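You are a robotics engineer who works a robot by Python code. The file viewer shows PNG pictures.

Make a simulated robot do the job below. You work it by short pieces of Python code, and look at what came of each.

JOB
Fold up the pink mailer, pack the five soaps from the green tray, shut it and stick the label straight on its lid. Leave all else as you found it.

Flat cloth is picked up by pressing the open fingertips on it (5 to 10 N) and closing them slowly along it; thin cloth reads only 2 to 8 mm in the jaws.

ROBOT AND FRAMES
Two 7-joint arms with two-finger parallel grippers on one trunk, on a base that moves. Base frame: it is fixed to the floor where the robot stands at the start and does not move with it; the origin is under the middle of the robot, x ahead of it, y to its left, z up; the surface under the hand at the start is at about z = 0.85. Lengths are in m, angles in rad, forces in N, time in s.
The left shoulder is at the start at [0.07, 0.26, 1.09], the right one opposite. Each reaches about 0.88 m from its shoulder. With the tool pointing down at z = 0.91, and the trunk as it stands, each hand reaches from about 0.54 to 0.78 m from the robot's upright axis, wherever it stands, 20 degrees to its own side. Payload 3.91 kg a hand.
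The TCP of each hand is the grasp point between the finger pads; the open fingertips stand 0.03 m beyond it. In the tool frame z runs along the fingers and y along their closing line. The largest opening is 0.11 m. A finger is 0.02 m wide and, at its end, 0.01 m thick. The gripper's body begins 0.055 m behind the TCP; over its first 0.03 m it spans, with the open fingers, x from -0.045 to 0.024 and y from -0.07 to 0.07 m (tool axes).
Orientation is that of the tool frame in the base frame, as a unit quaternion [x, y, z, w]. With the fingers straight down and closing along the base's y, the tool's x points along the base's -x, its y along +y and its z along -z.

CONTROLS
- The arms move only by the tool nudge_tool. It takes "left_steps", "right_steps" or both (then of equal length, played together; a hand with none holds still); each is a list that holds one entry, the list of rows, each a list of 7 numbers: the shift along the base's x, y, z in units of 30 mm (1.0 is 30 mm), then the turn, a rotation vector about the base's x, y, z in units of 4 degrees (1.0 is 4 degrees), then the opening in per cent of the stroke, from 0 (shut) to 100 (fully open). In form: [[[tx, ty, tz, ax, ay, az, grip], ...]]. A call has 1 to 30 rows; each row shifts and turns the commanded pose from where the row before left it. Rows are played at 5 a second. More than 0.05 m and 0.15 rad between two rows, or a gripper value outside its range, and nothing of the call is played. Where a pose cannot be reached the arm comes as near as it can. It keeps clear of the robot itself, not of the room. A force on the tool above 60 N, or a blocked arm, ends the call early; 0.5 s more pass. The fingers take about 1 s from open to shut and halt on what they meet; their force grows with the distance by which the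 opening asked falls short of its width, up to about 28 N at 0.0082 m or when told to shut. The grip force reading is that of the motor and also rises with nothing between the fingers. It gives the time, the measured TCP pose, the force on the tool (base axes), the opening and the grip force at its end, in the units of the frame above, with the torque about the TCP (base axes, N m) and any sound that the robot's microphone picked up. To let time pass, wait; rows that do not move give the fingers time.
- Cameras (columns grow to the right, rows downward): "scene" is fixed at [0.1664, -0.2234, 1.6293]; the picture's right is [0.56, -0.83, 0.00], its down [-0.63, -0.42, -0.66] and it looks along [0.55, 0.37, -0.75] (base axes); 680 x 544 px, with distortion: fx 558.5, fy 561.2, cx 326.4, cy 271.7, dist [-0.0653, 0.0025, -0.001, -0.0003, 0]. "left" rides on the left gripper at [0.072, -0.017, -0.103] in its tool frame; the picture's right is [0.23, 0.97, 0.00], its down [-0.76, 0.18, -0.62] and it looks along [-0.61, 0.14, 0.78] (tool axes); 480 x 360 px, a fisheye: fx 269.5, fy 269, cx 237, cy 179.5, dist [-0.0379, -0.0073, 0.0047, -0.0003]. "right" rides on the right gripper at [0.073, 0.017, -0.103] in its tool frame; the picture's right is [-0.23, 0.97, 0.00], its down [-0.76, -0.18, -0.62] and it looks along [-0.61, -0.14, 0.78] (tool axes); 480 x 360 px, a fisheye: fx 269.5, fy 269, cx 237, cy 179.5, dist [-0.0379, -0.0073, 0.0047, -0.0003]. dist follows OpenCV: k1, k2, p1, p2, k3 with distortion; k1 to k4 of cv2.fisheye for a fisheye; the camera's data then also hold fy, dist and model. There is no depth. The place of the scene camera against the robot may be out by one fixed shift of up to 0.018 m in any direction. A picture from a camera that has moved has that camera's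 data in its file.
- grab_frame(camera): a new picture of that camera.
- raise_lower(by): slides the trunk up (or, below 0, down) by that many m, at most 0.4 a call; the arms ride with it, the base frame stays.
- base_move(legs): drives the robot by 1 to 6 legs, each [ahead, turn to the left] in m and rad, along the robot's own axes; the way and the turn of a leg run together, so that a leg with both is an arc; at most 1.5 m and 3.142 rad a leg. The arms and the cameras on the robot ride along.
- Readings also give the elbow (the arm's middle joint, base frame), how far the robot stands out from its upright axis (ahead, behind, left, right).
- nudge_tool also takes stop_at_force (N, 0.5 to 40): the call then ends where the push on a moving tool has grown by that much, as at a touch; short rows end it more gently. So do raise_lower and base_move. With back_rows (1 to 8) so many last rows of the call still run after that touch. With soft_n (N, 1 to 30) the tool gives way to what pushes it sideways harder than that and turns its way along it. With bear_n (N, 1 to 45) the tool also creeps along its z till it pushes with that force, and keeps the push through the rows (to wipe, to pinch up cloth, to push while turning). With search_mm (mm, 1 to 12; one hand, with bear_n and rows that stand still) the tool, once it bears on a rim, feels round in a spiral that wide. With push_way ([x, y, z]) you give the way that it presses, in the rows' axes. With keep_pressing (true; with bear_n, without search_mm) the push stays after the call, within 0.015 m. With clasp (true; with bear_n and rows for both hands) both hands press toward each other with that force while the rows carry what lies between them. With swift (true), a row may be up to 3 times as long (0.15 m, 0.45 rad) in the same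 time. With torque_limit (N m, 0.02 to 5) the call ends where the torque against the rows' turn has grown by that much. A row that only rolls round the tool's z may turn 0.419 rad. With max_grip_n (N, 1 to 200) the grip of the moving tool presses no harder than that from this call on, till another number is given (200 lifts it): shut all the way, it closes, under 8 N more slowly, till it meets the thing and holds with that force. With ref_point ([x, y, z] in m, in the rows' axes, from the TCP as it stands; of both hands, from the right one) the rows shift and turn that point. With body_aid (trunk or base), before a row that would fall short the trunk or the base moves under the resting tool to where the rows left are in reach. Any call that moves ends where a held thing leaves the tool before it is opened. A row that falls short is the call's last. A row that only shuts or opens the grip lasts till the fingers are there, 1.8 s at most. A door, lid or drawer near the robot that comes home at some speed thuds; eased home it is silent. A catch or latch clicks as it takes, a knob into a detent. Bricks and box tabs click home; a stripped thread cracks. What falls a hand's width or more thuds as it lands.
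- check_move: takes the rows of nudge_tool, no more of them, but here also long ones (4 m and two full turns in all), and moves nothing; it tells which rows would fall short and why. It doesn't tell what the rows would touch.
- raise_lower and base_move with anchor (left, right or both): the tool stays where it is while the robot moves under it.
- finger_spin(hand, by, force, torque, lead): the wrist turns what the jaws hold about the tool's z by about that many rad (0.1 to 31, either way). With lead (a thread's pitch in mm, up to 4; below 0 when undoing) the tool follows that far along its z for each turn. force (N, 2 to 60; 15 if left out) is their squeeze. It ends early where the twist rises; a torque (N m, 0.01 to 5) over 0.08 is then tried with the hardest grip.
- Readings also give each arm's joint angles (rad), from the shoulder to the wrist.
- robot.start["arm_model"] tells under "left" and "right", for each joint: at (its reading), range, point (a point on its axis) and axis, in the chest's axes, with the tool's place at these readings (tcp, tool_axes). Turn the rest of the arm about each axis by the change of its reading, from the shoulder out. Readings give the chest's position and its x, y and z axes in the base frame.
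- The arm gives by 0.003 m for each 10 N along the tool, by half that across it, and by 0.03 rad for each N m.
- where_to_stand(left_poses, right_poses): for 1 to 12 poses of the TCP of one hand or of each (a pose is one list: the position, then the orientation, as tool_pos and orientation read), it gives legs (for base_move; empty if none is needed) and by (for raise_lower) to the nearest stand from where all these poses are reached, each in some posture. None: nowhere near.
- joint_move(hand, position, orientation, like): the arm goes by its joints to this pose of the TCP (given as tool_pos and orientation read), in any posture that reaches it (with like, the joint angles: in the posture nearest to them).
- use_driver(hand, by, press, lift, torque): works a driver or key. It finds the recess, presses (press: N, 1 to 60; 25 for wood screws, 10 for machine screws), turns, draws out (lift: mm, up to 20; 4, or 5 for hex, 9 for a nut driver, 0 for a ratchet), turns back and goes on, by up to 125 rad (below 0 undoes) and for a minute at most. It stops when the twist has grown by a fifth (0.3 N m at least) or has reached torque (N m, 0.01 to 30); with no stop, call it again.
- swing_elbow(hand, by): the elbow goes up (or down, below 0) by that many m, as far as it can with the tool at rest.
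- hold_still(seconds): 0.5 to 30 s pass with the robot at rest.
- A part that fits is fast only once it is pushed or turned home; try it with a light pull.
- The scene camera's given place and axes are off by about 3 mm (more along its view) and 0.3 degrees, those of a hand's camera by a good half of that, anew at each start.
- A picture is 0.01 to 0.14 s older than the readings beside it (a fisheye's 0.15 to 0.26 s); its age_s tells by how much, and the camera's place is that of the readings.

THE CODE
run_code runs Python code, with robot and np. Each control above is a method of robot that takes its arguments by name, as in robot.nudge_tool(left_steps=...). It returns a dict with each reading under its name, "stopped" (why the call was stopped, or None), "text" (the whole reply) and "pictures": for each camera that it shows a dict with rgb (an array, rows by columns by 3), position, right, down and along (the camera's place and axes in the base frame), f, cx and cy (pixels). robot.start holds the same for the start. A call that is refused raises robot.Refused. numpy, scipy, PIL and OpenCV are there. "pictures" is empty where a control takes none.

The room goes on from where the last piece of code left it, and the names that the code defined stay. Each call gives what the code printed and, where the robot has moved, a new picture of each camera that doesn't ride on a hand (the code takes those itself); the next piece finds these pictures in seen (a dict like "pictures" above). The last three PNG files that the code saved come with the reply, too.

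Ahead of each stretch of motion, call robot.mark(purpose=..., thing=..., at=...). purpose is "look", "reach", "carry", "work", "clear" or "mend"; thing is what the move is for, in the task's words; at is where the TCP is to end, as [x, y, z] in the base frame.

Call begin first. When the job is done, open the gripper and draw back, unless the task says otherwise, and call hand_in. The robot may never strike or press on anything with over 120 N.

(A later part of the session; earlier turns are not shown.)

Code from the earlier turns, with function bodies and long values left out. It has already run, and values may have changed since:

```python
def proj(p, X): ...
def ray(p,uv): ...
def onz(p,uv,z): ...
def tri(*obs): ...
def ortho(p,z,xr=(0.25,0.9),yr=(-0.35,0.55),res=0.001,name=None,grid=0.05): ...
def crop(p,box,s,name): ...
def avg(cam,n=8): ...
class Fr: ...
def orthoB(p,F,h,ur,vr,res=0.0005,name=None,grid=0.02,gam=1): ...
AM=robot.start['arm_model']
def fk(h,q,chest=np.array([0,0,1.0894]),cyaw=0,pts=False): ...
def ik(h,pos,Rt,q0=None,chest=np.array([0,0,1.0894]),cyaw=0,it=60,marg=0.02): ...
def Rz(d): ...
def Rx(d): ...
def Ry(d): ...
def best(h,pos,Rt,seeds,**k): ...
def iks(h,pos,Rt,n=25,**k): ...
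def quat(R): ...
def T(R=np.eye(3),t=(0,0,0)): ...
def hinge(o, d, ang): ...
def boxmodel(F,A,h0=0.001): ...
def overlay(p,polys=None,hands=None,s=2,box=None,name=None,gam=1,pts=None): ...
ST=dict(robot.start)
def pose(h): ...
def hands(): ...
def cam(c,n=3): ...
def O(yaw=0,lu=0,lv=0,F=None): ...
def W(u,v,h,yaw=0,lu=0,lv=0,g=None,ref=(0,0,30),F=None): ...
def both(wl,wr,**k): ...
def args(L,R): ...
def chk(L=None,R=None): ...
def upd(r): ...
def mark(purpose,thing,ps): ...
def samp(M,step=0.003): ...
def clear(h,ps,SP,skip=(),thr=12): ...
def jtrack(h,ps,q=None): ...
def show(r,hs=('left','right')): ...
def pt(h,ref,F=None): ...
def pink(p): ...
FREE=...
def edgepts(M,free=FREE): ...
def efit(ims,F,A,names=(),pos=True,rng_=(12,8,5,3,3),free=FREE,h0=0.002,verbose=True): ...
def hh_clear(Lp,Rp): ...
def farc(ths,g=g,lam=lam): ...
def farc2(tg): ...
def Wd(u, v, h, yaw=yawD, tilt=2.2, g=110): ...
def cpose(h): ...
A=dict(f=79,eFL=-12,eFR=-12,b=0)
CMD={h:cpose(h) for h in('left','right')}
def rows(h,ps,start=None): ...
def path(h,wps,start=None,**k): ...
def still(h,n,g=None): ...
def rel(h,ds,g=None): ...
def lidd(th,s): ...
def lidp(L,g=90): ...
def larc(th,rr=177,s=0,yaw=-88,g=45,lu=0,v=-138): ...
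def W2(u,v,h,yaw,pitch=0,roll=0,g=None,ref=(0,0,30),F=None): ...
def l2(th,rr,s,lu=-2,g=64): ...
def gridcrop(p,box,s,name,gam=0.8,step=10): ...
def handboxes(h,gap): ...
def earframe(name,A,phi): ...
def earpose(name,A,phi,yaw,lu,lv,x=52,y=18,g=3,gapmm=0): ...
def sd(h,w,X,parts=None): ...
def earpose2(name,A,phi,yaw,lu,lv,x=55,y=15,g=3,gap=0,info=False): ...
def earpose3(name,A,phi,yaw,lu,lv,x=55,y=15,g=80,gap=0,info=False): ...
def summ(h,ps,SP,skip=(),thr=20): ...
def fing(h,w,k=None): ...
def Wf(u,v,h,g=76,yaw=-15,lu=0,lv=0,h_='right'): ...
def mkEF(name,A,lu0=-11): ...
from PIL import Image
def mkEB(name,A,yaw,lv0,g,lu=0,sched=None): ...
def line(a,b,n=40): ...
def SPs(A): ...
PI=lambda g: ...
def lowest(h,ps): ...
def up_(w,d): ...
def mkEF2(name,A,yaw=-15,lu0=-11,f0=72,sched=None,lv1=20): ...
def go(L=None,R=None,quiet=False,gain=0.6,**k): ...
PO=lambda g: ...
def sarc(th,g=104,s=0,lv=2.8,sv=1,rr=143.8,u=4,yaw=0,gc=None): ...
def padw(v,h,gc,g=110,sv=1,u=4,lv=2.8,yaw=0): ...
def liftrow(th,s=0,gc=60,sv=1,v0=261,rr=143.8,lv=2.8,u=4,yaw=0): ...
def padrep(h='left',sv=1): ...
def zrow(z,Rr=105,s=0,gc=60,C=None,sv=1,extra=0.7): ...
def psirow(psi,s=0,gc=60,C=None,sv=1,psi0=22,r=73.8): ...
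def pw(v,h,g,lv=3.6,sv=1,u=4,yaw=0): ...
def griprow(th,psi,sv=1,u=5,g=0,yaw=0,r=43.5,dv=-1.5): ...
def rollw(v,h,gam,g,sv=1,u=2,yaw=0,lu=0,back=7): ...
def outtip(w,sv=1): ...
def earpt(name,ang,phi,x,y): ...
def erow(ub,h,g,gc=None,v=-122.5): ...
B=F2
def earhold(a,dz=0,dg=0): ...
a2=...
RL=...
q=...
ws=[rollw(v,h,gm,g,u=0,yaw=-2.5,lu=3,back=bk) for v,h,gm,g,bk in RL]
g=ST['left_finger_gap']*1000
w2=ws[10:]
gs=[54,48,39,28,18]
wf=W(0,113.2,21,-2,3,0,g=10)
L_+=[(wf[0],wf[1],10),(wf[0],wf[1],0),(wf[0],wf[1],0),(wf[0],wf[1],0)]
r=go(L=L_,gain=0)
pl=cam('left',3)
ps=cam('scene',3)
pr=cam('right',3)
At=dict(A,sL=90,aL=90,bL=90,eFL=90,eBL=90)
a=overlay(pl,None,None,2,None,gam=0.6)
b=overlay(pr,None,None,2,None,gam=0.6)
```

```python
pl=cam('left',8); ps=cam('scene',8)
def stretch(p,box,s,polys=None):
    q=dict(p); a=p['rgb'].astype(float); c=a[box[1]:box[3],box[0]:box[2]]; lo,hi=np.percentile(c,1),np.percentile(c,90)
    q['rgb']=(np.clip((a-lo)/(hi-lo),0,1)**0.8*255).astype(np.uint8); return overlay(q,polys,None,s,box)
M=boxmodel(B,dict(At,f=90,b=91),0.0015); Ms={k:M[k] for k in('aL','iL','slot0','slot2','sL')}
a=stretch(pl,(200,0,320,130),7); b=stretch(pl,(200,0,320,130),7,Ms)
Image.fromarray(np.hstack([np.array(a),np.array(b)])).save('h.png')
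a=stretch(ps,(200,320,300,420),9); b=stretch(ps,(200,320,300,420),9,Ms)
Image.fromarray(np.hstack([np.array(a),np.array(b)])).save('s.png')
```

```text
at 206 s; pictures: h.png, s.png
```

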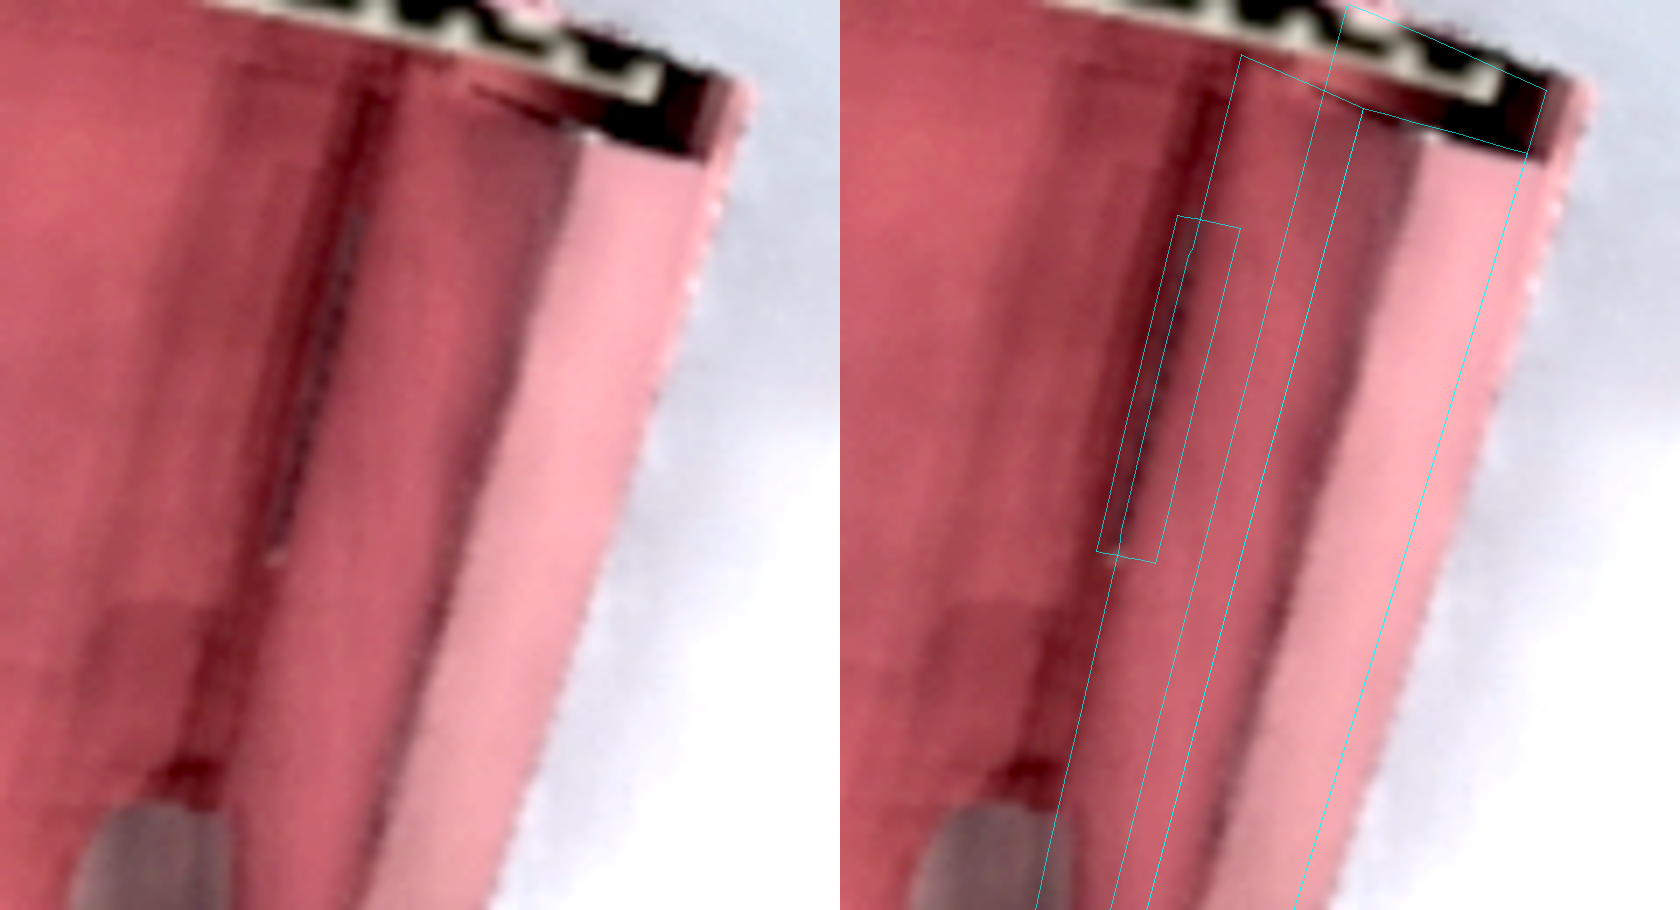

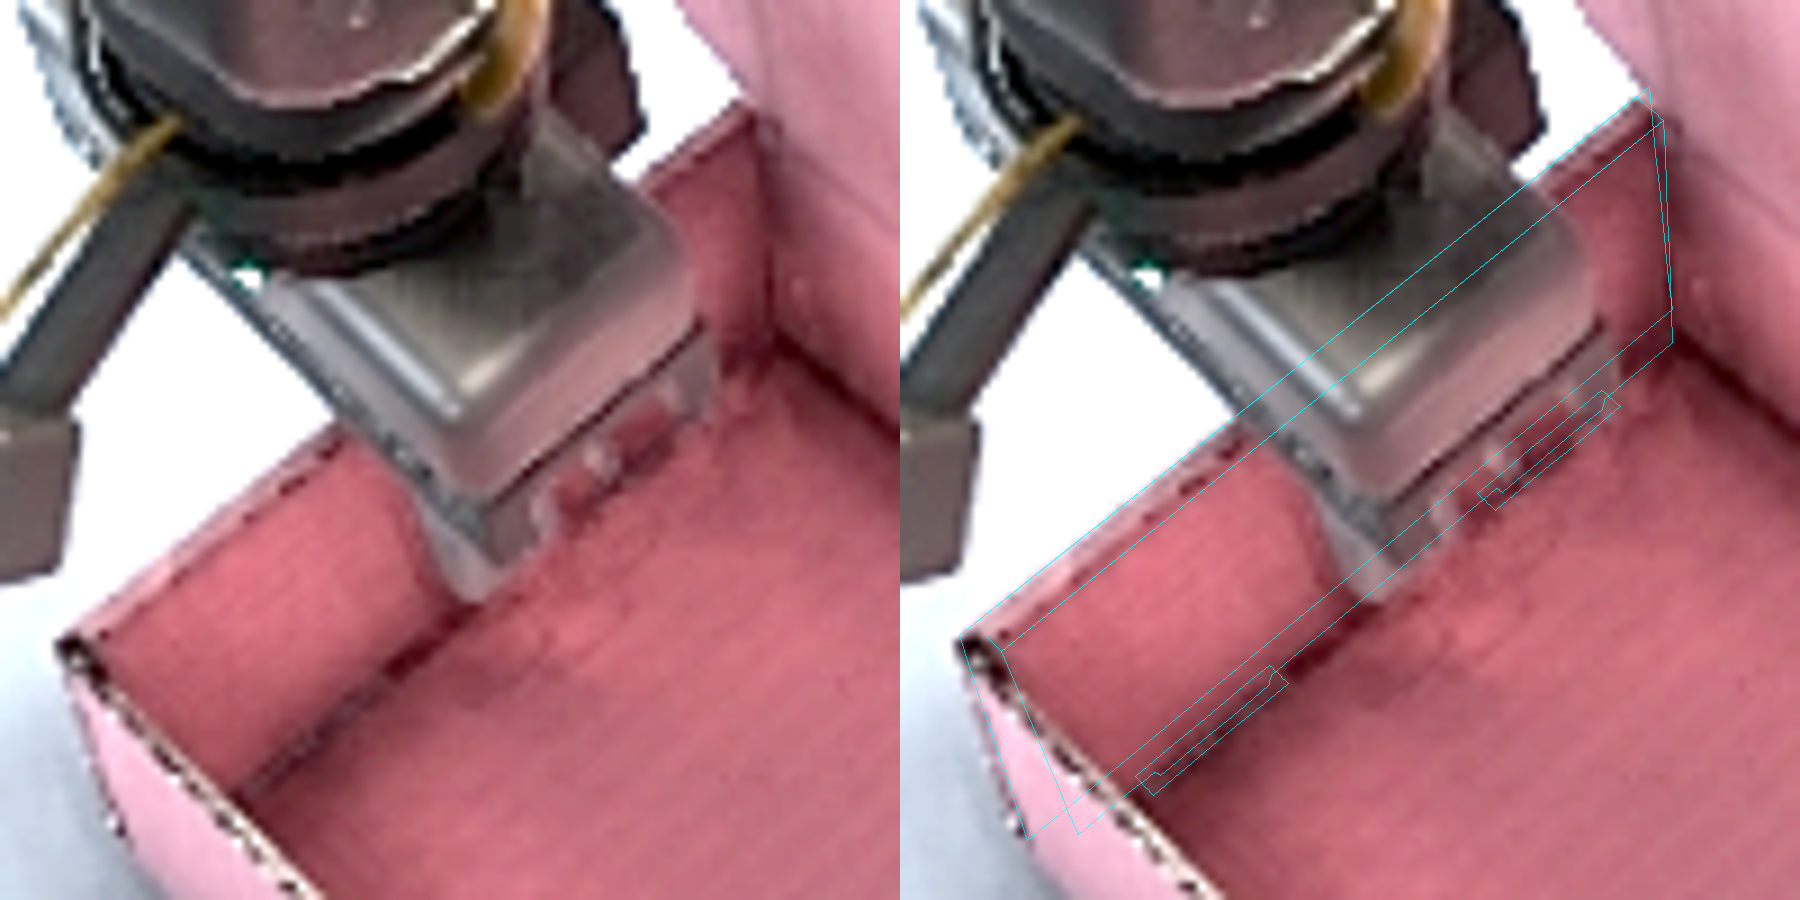

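```python
L_=rel('left',[(0,0,-5),(0,0,-10),(0,0,-15),(0,0,-20),(0,0,-23)],0)
assert 'every row' in chk(L=L_)['text']
mark('work','press the left tabs of the pink mailer into their slots',L_)
r=go(L=L_,gain=0,stop_at_force=40); print([k for k in r if k not in ST or 'sound' in k]); print([l for l in r['text'].split('\n') if 'sound' in l or 'click' in l or 'heard' in l])
pl=cam('left',6); ps=cam('scene',6)
a=stretch(pl,(200,0,320,130),7); b=stretch(pl,(200,0,320,130),7,Ms)
Image.fromarray(np.hstack([np.array(a),np.array(b)])).save('h.png')
```

```text
check 5 rows: every row is in reach
left vs plan [ 3.4  2.6 18.6]
STOPPED: stopped in row 5 (left hand): the force on the tool changed by as much as was asked; the commanded pose now lies on the row's line, as far along as the tool got
L tip[  3.8 116.4  16.8] yaw -0.8 lu 3.8 lv -0.3 gap 8.4 gf 25.5 F[-0.3  2.6  0.6] T[ 0.09 -0.47  0.18] q[ 1.98  0.33 -1.91  2.01 -1.23  0.21  3.03]
R tip[  12.4 -125.4   63.6] yaw -89.3 lu 7.7 lv -0.2 gap 45.9 gf 0.1 F[ 0.7 -0.5  7.3] T[0.02 0.17 0.02] q[ 2.19  0.24 -1.95  2.16 -1.13  0.27 -1.09]
t 208.0 chest z 1.0894
[]
[]
at 208 s; pictures: scene, h.png
```

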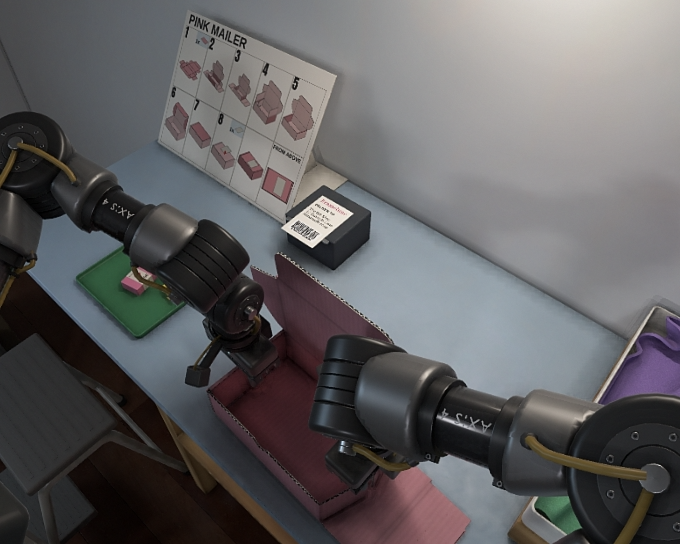

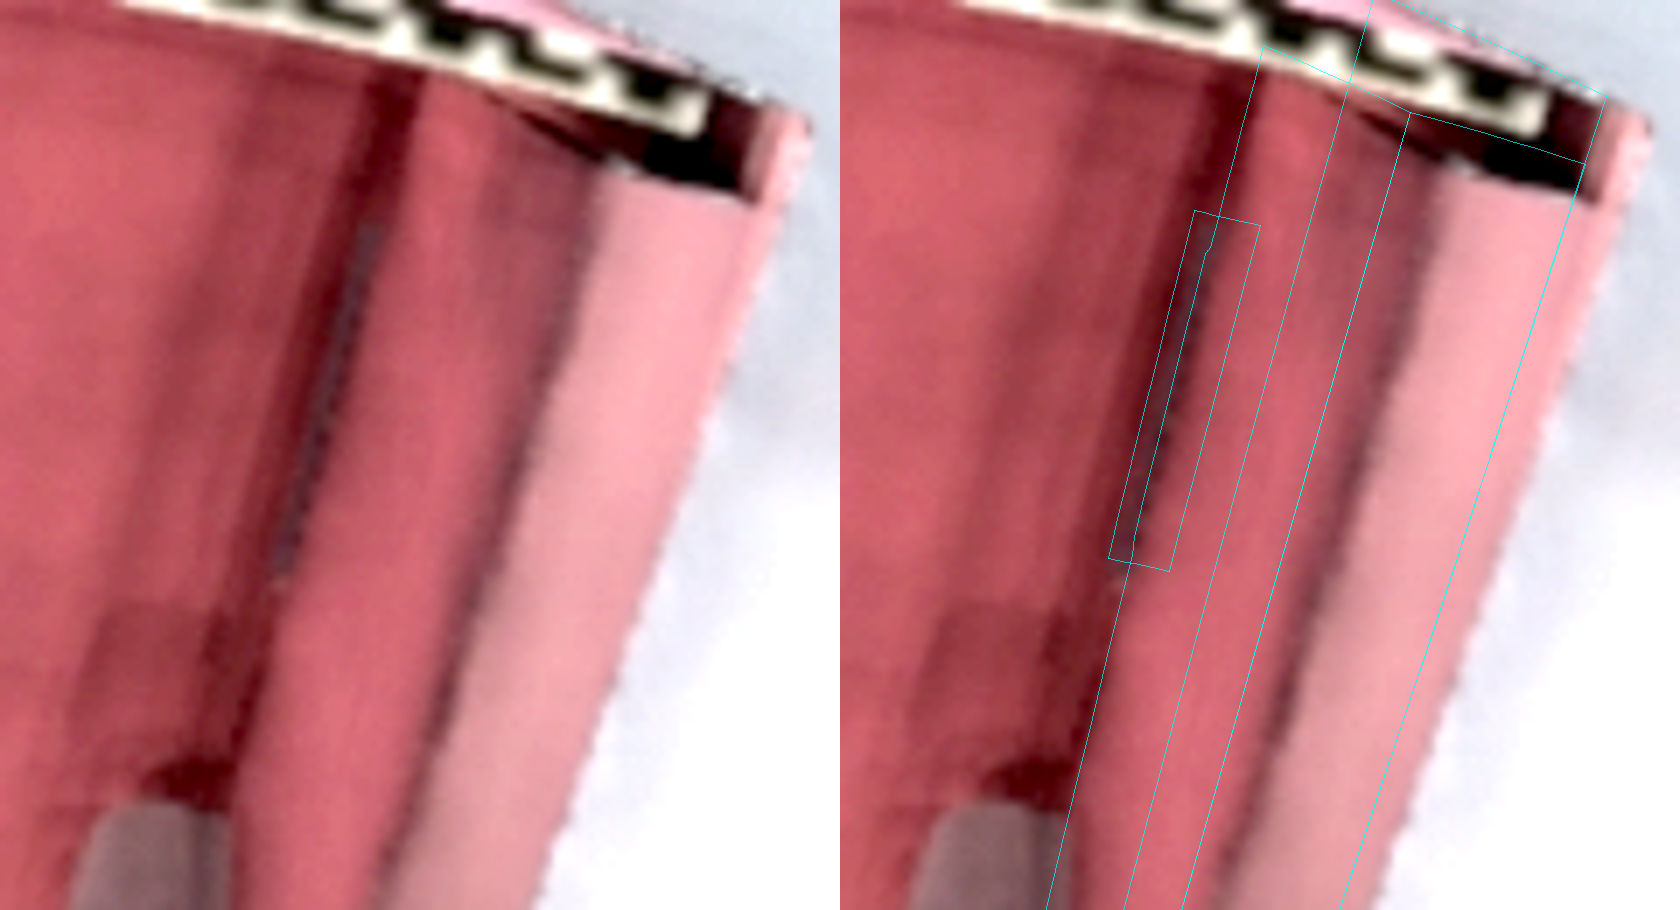

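```python
print(r['text'])
for pch,ut in((28,25),(31,30),(34,30),(34,45),(31,50)):
    ht=72-85*np.cos(np.radians(pch))+24*np.sin(np.radians(pch))
    wp=W(ut,115.5,ht+5,-1,pch,0,g=12)
    L_=path('left',[wp])
    print(pch,ut,round(ht,1),round(ht-10*np.sin(np.radians(pch)),1),jtrack('left',L_)); chk(L=L_)
```

```text
t: 208.0
left_tool_pos: [0.4748, 0.1316, 0.8967]
left_orientation: [0.099, 0.995, 0.0, 0.033]
left_wrist_force: [0.2, 2.6, 0.6]
left_wrist_torque: [0.0, -0.48, 0.18]
left_finger_gap: 0.0084
left_gripper_force: 25.5
left_joint angles: [1.984, 0.332, -1.908, 2.009, -1.227, 0.206, 3.03]
left_elbow: [0.4101, 0.3547, 1.2287]
right_tool_pos: [0.4368, -0.1072, 0.9433]
right_orientation: [0.764, 0.642, 0.044, 0.051]
right_wrist_force: [0.6, -0.6, 7.3]
right_wrist_torque: [0.05, 0.16, 0.02]
right_finger_gap: 0.0459
right_gripper_force: 0.1
right_joint angles: [2.189, 0.241, -1.948, 2.157, -1.126, 0.267, -1.089]
right_elbow: [0.3807, -0.3218, 1.2967]
left joints allow a turn about the tool's z of: [6.109, 0.0]
trunk travel left (down, up): [-0.599, 0.341]
robot x, y, heading: [-0.0015, -0.0004, 0.001]
stands out: [0.518, 0.284, 0.424, 0.398]
chest position: [-0.0011, 0.0011, 1.0894]
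chest axes: [[1.0, -0.0002, 0.0004], [0.0002, 1.0, -0.0002], [-0.0004, 0.0002, 1.0]]
stopped in row 5 (left hand): the force on the tool changed by as much as was asked; the commanded pose now lies on the row's line, as far along as the tool got
28 25 8.2 3.5 (array([ 1.69,  0.48, -1.56,  2.21, -1.47, -0.31,  3.  ]), np.float64(0.0265))
check 6 rows: left hand would fall short: row 3, 4, 5 (row 3: joint 5, 7 at its end (1 is at the shoulder); short by 0.002 m and 0.087 rad; another posture of the arm reaches the last pose; with body_aid the robot looks for a place from which the rows are in reach)
31 30 11.5 6.4 (array([ 1.68,  0.49, -1.55,  2.23, -1.47, -0.37,  3.  ]), np.float64(0.0281))
check 6 rows: left hand would fall short: row 3, 4, 5 (row 3: joint 5, 7 at its end (1 is at the shoulder); short by 0.002 m and 0.087 rad; another posture of the arm reaches the last pose; with body_aid the robot looks for a place from which the rows are in reach)
34 30 15.0 9.4 (array([ 1.67,  0.51, -1.53,  2.26, -1.47, -0.43,  3.  ]), np.float64(0.0316))
check 7 rows: left hand would fall short: row 3, 4, 5, 6 (row 3: joint 5, 7 at its end (1 is at the shoulder); short by 0.001 m and 0.087 rad; another posture of the arm reaches the last pose; with body_aid the robot looks for a place from which the rows are in reach)
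34 45 15.0 9.4 (array([ 1.68,  0.48, -1.55,  2.21, -1.47, -0.44,  3.  ]), np.float64(0.025))
check 7 rows: left hand would fall short: row 3, 4, 5 (row 3: joint 5, 7 at its end (1 is at the shoulder); short by 0.003 m and 0.07 rad; another posture of the arm reaches the last pose; with body_aid the robot looks for a place from which the rows are in reach)
31 50 11.5 6.4 (array([ 1.69,  0.45, -1.57,  2.16, -1.47, -0.39,  3.  ]), np.float64(0.0192))
check 6 rows: left hand would fall short: row 3, 4 (row 3: joint 5, 7 at its end (1 is at the shoulder); short by 0.006 m and 0.122 rad; the last pose is in reach with the trunk moved by 0.15 m; with body_aid the robot looks for a place from which the rows are in reach)
at 208 s; pictures: scene
```

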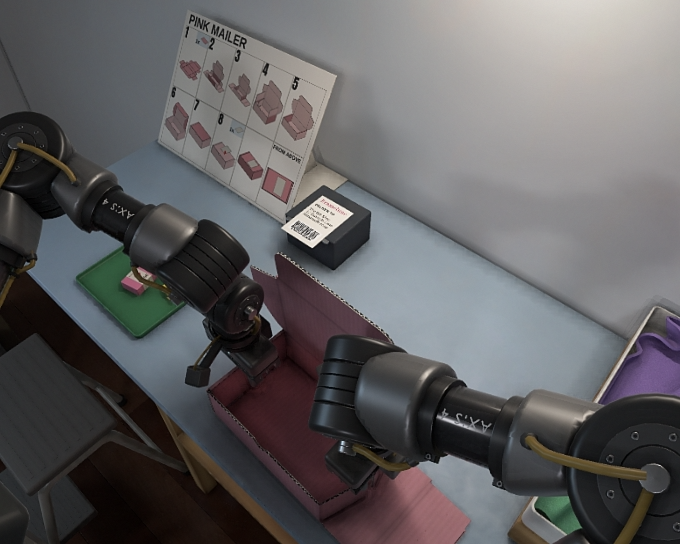

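```python
def margin(h,q):
    lo,hi=np.array(AM[h]['range']).T; return np.minimum(q-lo,hi-q)
def bestpost(h,w,q0,chest,cyaw=0,N=40):
    # walk the self-motion from q0, return best min-margin solution on the same branch
    best=(-9,None)
    rng=np.random.default_rng(0)
    for k in range(N):
        q,e=ik(h,w[0],w[1],q0+(rng.normal(0,0.35,7) if k else 0),chest=chest,cyaw=cyaw,marg=0.0)
        if e<5e-4 and np.abs(q-q0).max()<1.5:
            m=margin(h,q).min()
            if m>best[0]: best=(m,q)
    return best
qL=np.array(ST['left_joint angles']); qR=np.array([2.1,0.2,-2.0,1.95,-1.1,0.3,-2.8])
for dx in(0,-0.05):
  for dz in(-0.1,0,0.08,0.15,0.22):
    ch=np.array([dx,0,1.0894+dz]); o=[]
    for h,sv,q0 in(('left',1,qL),('right',-1,qR)):
        for pch,ut in((3,0),(32,35),(32,50)):
            m,q=bestpost(h,W(ut,sv*114,15,0,pch,0,g=10),q0,ch,N=12)
            o.append(None if q is None else (round(float(m),2),int(margin(h,q).argmin()+1)))
    print(dx,dz,o)
```

```text
0 -0.1 [(0.02, 5), None, None, (0.36, 7), (0.2, 4), (0.24, 4)]
0 0 [None, None, None, (0.38, 7), (0.19, 4), (0.23, 4)]
0 0.08 [(0.01, 5), None, None, (0.36, 7), (0.26, 2), (0.29, 5)]
0 0.15 [(0.09, 7), None, (0.04, 5), (0.3, 3), (0.22, 5), (0.24, 3)]
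0 0.22 [(0.2, 5), (0.29, 5), (0.35, 5), (0.23, 7), (0.19, 5), (0.24, 5)]
-0.05 -0.1 [(0.18, 7), None, (0.01, 7), (0.24, 7), (0.37, 4), (0.39, 7)]
-0.05 0 [(0.14, 7), None, (0.02, 5), (0.25, 7), (0.34, 3), (0.36, 5)]
-0.05 0.08 [(0.18, 7), (0.05, 7), (0.12, 7), (0.21, 3), (0.3, 3), (0.31, 5)]
-0.05 0.15 [(0.24, 7), (0.23, 7), (0.27, 7), (0.17, 7), (0.27, 3), (0.28, 3)]
-0.05 0.22 [(0.32, 7), (0.48, 7), (0.5, 7), (0.1, 7), (0.26, 3), (0.28, 3)]
at 208 s; pictures: none, as the robot has not moved
```

```python
def sound(r):
    known=('t','left_','right_','trunk','robot x','stands','chest','left joints','right joints')
    print('extra:',[l for l in r['text'].split('\n') if l.strip() and not l.startswith(known)])
robot.mark(purpose='work',thing='press the left tabs of the pink mailer into their slots',at=[float(x) for x in pose('left')[0]])
r=upd(robot.raise_lower(by=0.21,anchor='both')); show(r); sound(r)
for h in('left','right'): CMD[h]=cpose(h)
pl=cam('left',4); ps=cam('scene',3); pr=cam('right',3)
a=overlay(pl,None,None,2,None,gam=0.6); b=overlay(pr,None,None,2,None,gam=0.6)
Image.fromarray(np.hstack([np.array(a),np.array(b)])).save('h.png')
```

```text
L tip[  3.5 114.5  15.6] yaw -1.5 lu 3.7 lv -0.2 gap 8.4 gf 25.9 F[0.9 1.6 0.8] T[ 0.12 -0.42  0.27] q[ 1.57  0.26 -2.11  1.8  -1.03 -0.18  2.87]
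R tip[  11.3 -124.2   62.4] yaw -89.3 lu 7.5 lv -0.1 gap 46.1 gf 0.0 F[-0.7  0.2  8.2] T[-0.01  0.21 -0.05] q[ 1.73  0.14 -2.18  2.02 -1.02 -0.22 -1.16]
t 211.4 chest z 1.2983
extra: []
at 211 s; pictures: scene, h.png
```

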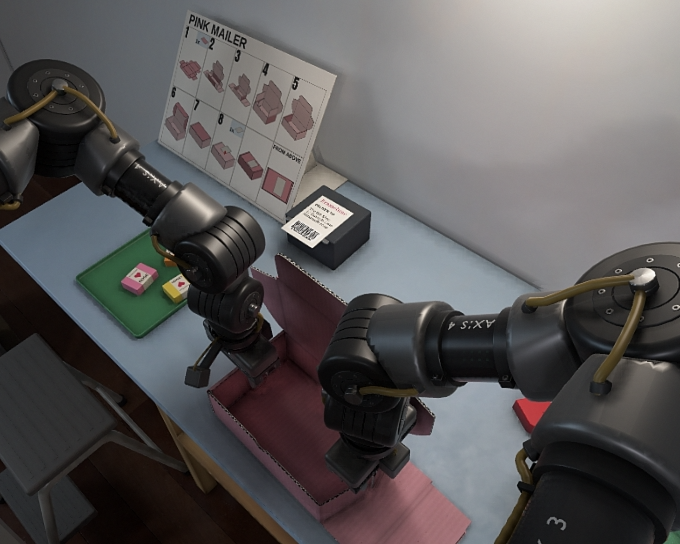

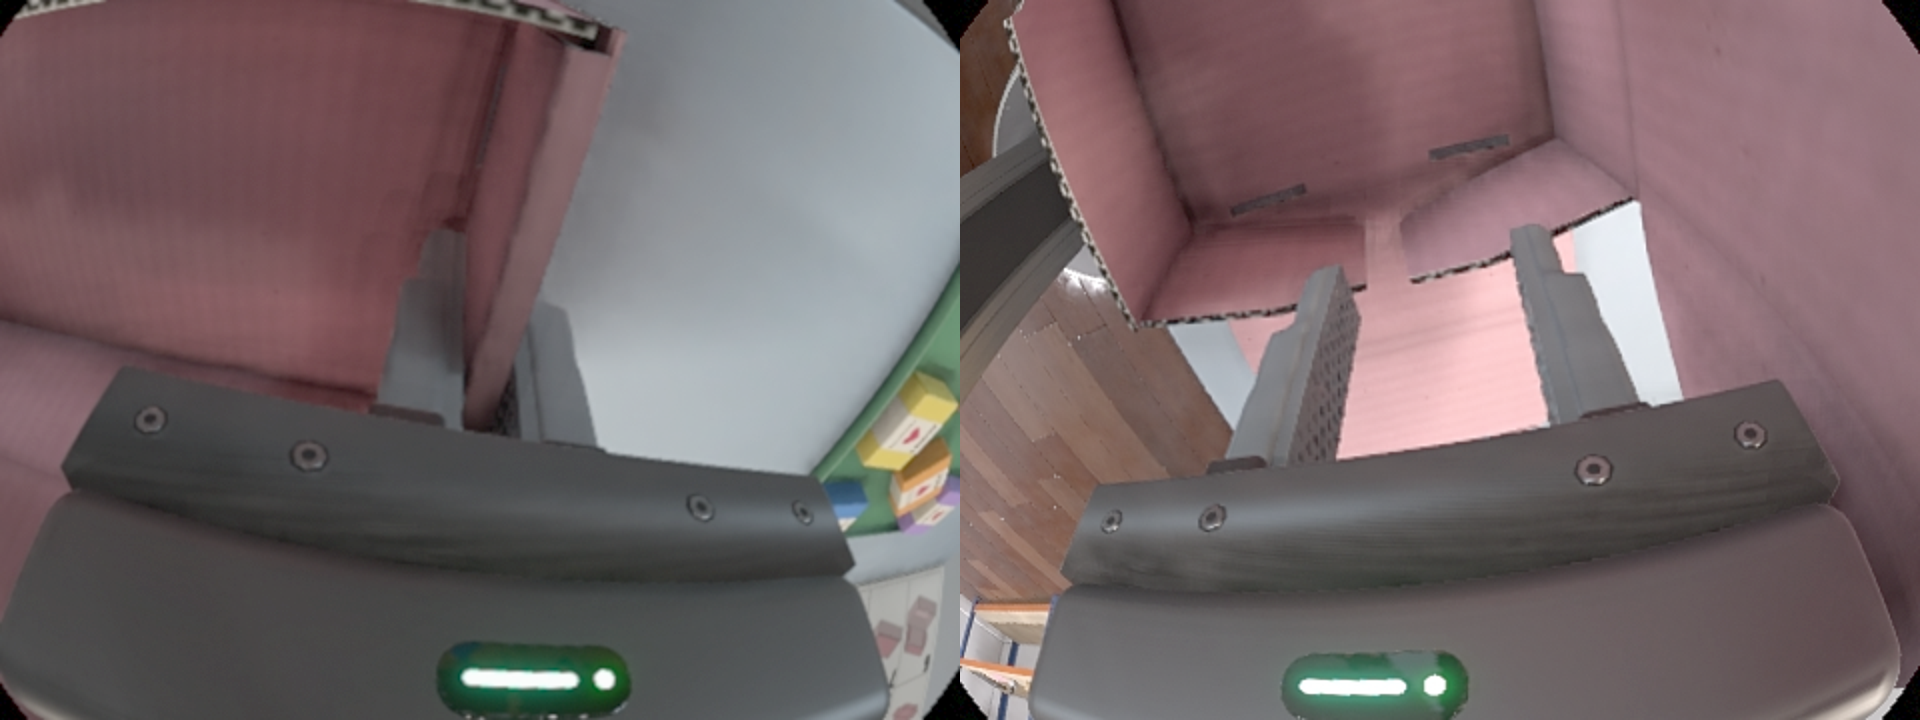

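```python
vL=114.3
L_=[(CMD['left'][0],CMD['left'][1],14)]
L_+=path('left',[W(36,vL,25,-0.7,36,0,g=14)],start=L_[0],w=0.12)
print(len(L_),summ('left',L_,SPs(dict(At,aL=65,bL=115,b=91,f=89)),skip=('iL','sL','eFL','eBL'),thr=20))
assert 'every row' in chk(L=L_)['text']
mark('work','press the left tabs of the pink mailer into their slots',L_)
r=go(L=L_); sound(r)
pl=cam('left',4); ps=cam('scene',4)
overlay(pl,None,None,2,None,'h.png',gam=0.6)
overlay(ps,None,hands()[:1],5,(150,270,330,460),'s.png',gam=0.6)
```

```text
8 {'base': (13.2, 'tip', 1), 'aL': (2.7, 'fin', 7), 'f': (19.2, 'cam', 7)}
check 8 rows: every row is in reach
left vs plan [-0.6 -1.4  1.8]
L tip[ 35.  112.7  26.6] yaw -1.2 lu 35.1 lv 0.4 gap 14.6 gf 4.1 F[-0.4  0.1  1.3] T[-0.1   0.13 -0.18] q[ 1.39  0.37 -2.01  2.03 -1.02 -0.97  2.88]
R tip[  11.6 -124.5   62.1] yaw -89.3 lu 7.7 lv -0.2 gap 46.1 gf 0.1 F[ 0.9 -0.3  7.3] T[-0.01  0.01  0.05] q[ 1.73  0.14 -2.19  2.02 -1.02 -0.23 -1.16]
t 214.0 chest z 1.3016
extra: []
at 214 s; pictures: scene, h.png, s.png
```

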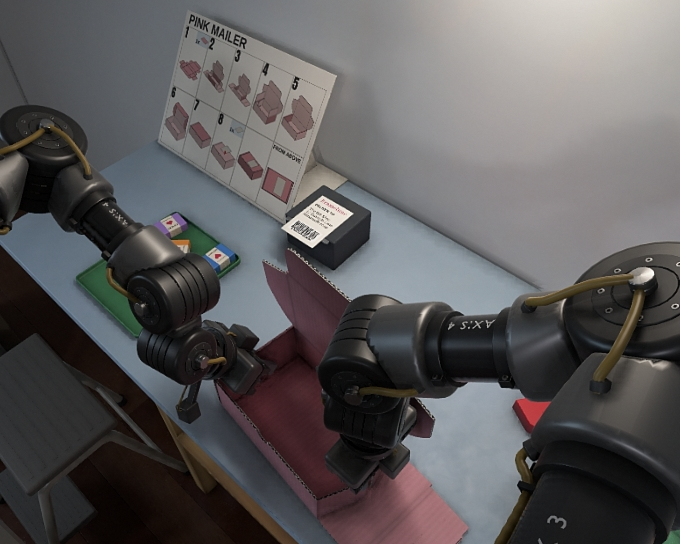

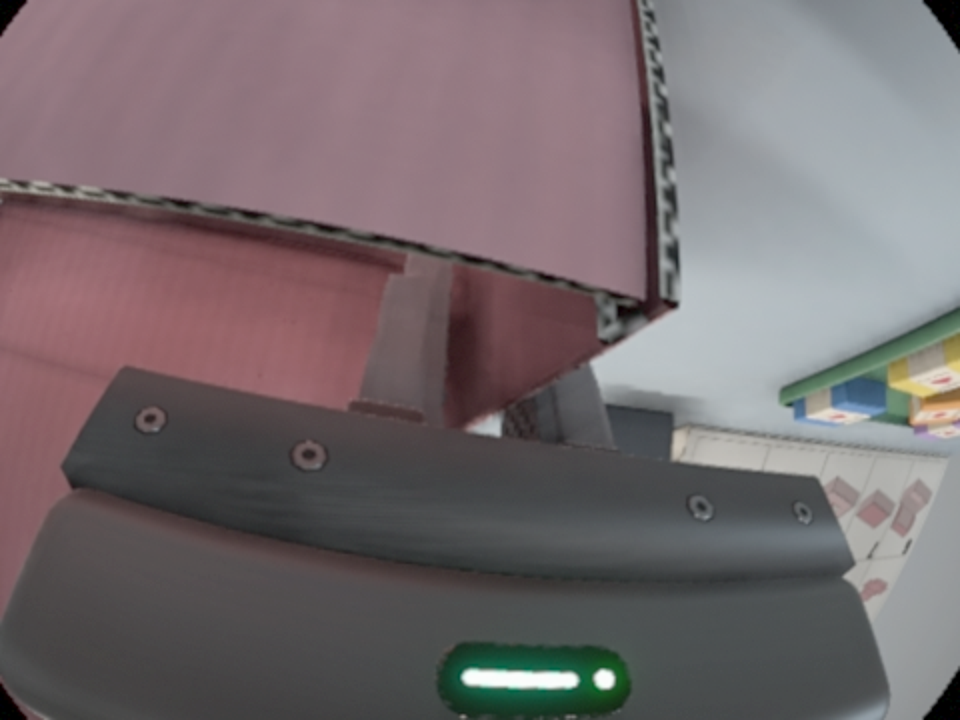

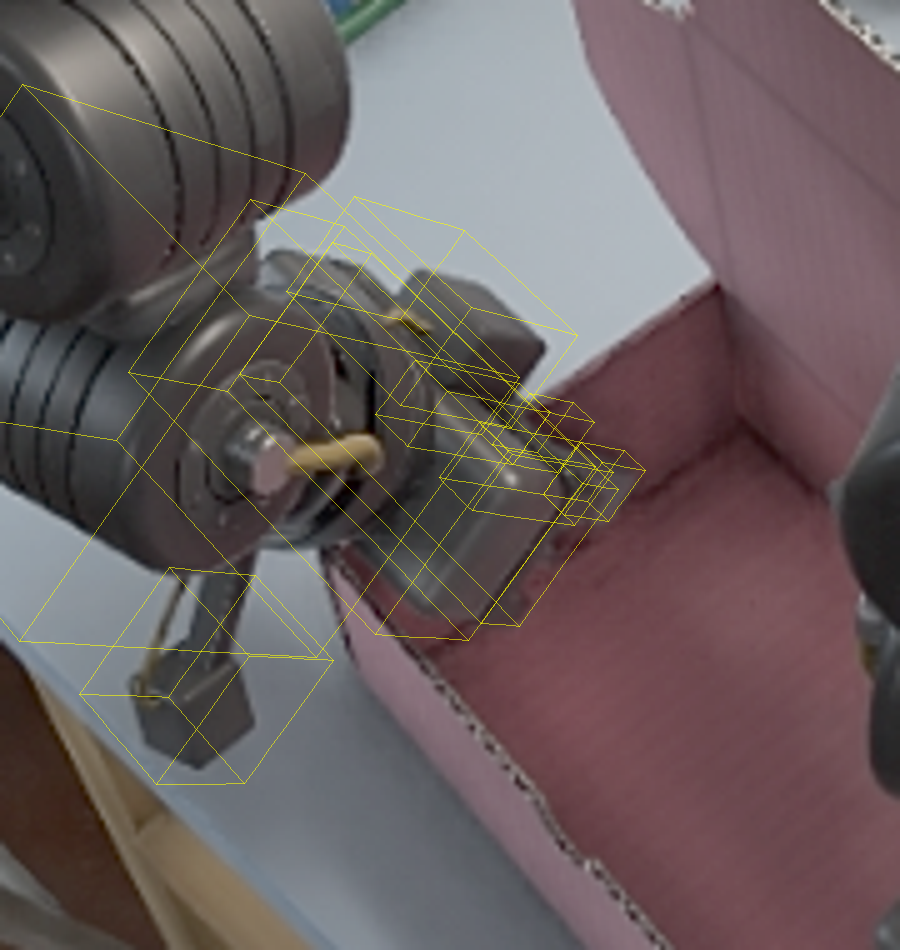

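```python
L_=rel('left',[(0,0,-1)],0)+rel('left',[(0,0,-2),(0,0,-3)],0)
r=go(L=L_,max_grip_n=10,gain=0); sound(r)
pl0=cam('left',2)
L_=rel('left',[(0,0,-4),(0,0,-8),(0,0,-12),(0,0,-15),(0,0,-18),(0,0,-18),(0,0,-18)],0)
assert 'every row' in chk(L=L_)['text']
r=go(L=L_,gain=0); sound(r)
pl=cam('left',3)
Image.fromarray(np.hstack([np.array(overlay(pl0,None,None,2,None,gam=0.6)),np.array(overlay(pl,None,None,2,None,gam=0.6))])).save('h.png')
```

```text
left vs plan [-0.1  0.4  0.8]
L tip[ 34.6 114.3  25.5] yaw -1.3 lu 35.2 lv 0.8 gap 11.5 gf 9.5 F[-0.6  6.   7. ] T[-0.34  0.07 -0.46] q[ 1.38  0.39 -2.01  2.02 -0.99 -0.97  2.84]
R tip[  11.6 -124.6   62. ] yaw -89.3 lu 7.8 lv 0.0 gap 46.0 gf 0.0 F[ 1.4 -0.5  5.7] T[ 0.02 -0.03  0.03] q[ 1.73  0.14 -2.19  2.02 -1.02 -0.23 -1.16]
t 215.6 chest z 1.3016
extra: []
check 7 rows: every row is in reach
left vs plan [ 0.4 -0.8  2.6]
L tip[ 32.8 113.2  14.9] yaw -1.4 lu 34.3 lv 0.9 gap 11.0 gf 9.7 F[-2.   6.2 29.9] T[-0.28  0.95 -0.36] q[ 1.36  0.39 -2.01  2.   -0.95 -0.96  2.79]
R tip[  11.7 -126.2   61.9] yaw -89.3 lu 7.8 lv -0.1 gap 46.0 gf 0.2 F[ 0.9 -0.6  7.4] T[-0.06  0.12 -0.01] q[ 1.73  0.14 -2.19  2.02 -1.02 -0.22 -1.16]
  | left_mean force: [-1.25, 6.08, 29.94]
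  | right_mean force: [1.35, -0.73, 6.41]
t 217.2 chest z 1.3009
extra: []
at 217 s; pictures: scene, h.png
```

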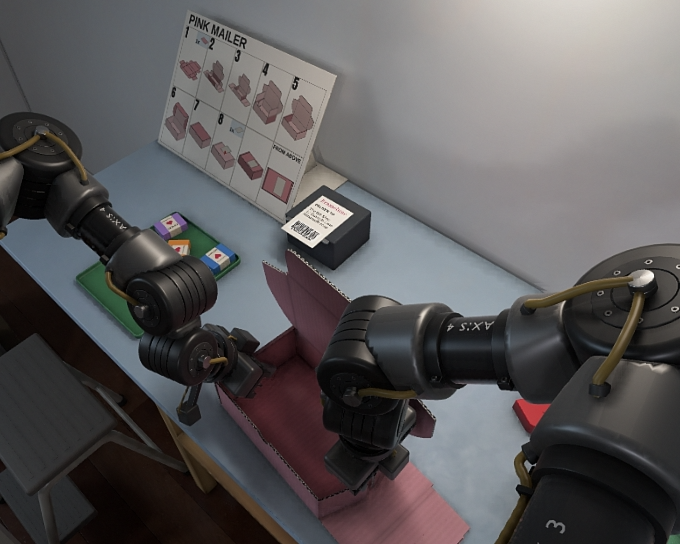

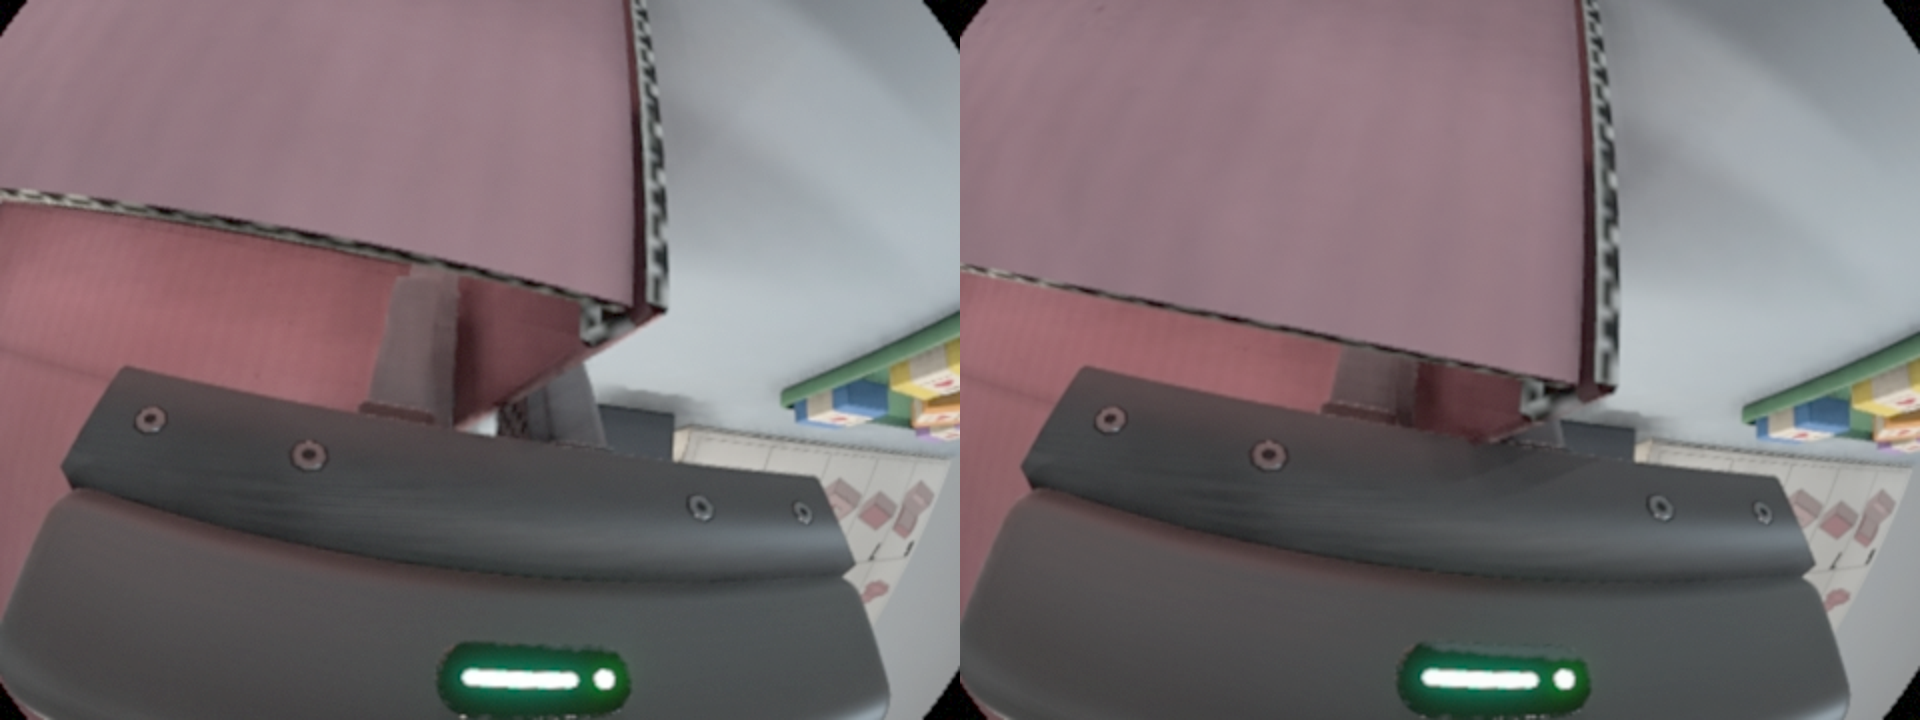

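```python
L_=rel('left',[(0,0.5,-0.5),(0,1,-1),(0,1,-2),(0,1,-3),(0,1,-3),(0,1,-3)],0)
r=go(L=L_,gain=0,max_grip_n=200); sound(r)
pl=cam('left',4)
overlay(pl,None,None,6,(200,90,360,240),'h.png',gam=0.6)
```

```text
left vs plan [ 0.2 -1.7  3.8]
L tip[ 32.6 112.9  14.6] yaw -1.6 lu 34.2 lv 1.6 gap 9.6 gf 22.5 F[ 0.1  5.3 36.7] T[-0.43  1.17 -0.66] q[ 1.32  0.42 -1.94  2.   -0.98 -0.96  2.73]
R tip[  11.6 -126.5   62. ] yaw -89.3 lu 7.8 lv -0.1 gap 46.0 gf 0.1 F[ 1.2 -1.1  5.8] T[ 0.02  0.11 -0.01] q[ 1.73  0.14 -2.19  2.02 -1.02 -0.22 -1.16]
  | left_mean force: [0.11, 4.93, 35.25]
  | right_mean force: [1.42, -1.14, 5.94]
t 218.5 chest z 1.299
extra: []
at 219 s; pictures: scene, h.png
```

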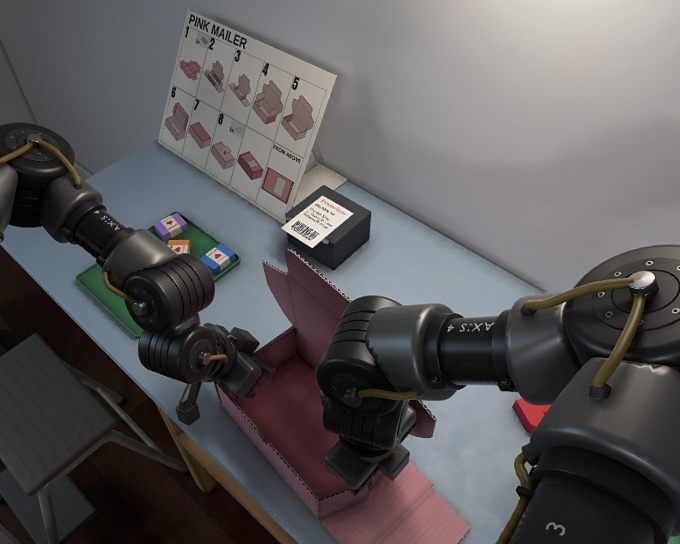

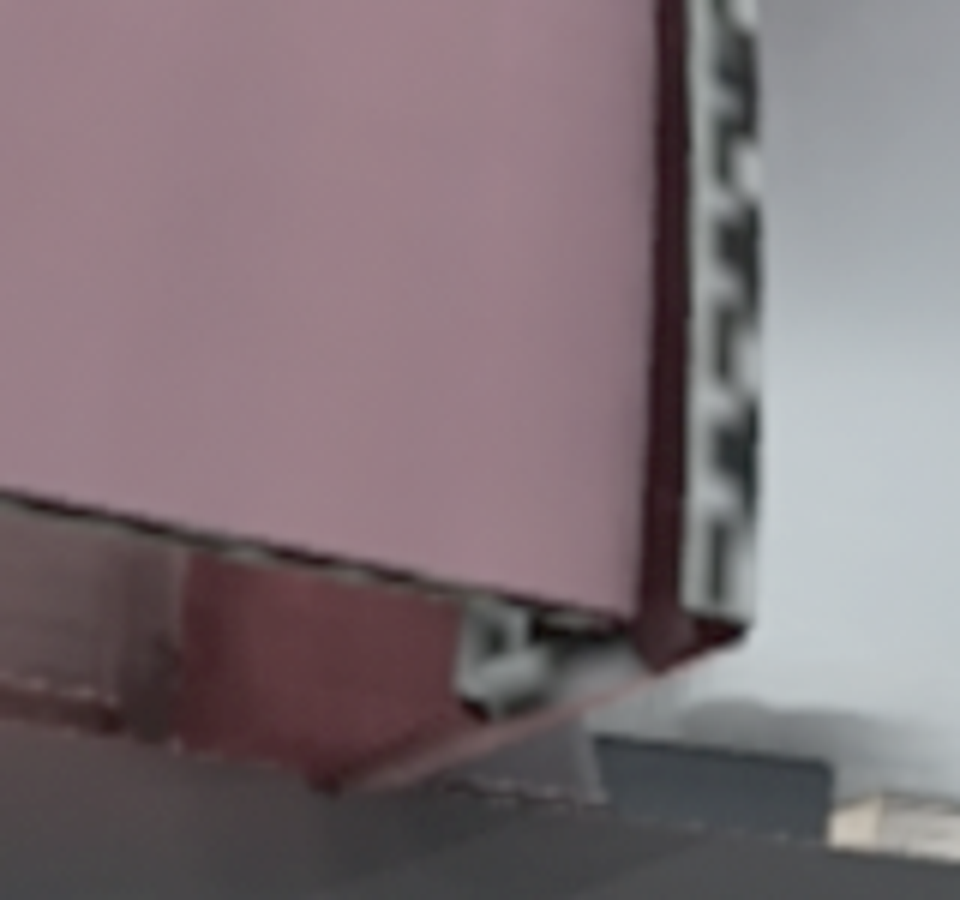

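```python
ps=cam('scene',6); pl=cam('left',5); pr=cam('right',4)
At=dict(A,sL=90,aL=65,bL=115,eFL=90,eBL=90,f=89,b=90,lid=2)
F2,a2=efit([ps],B,At,names=('lid',),pos=True,free={k:FREE[k] for k in('tuck','dL','iR')})
print(B.l(F2.o)*1000, np.degrees(F2.yaw-B.yaw))
M=boxmodel(F2,a2,0.0015)
overlay(ps,M,None,4,(170,230,490,544),'s.png',gam=0.7)
a=overlay(pl,M,None,2,None,gam=0.6); b=overlay(pr,M,None,2,None,gam=0.6)
Image.fromarray(np.hstack([np.array(a),np.array(b)])).save('h.png')
print(F2.l(pl['position'])*1000)
```

```text
fit [ 8.48 -1.75 -3.63  5.15] n [49] rms 0.25 -> [0.4601 0.016  0.85  ] -14.23
[ 8.65820673 -0.16416003  0.        ] -3.6300367653874397
[-118.28529455   93.71926346   85.2       ]
at 219 s; pictures: s.png, h.png
```

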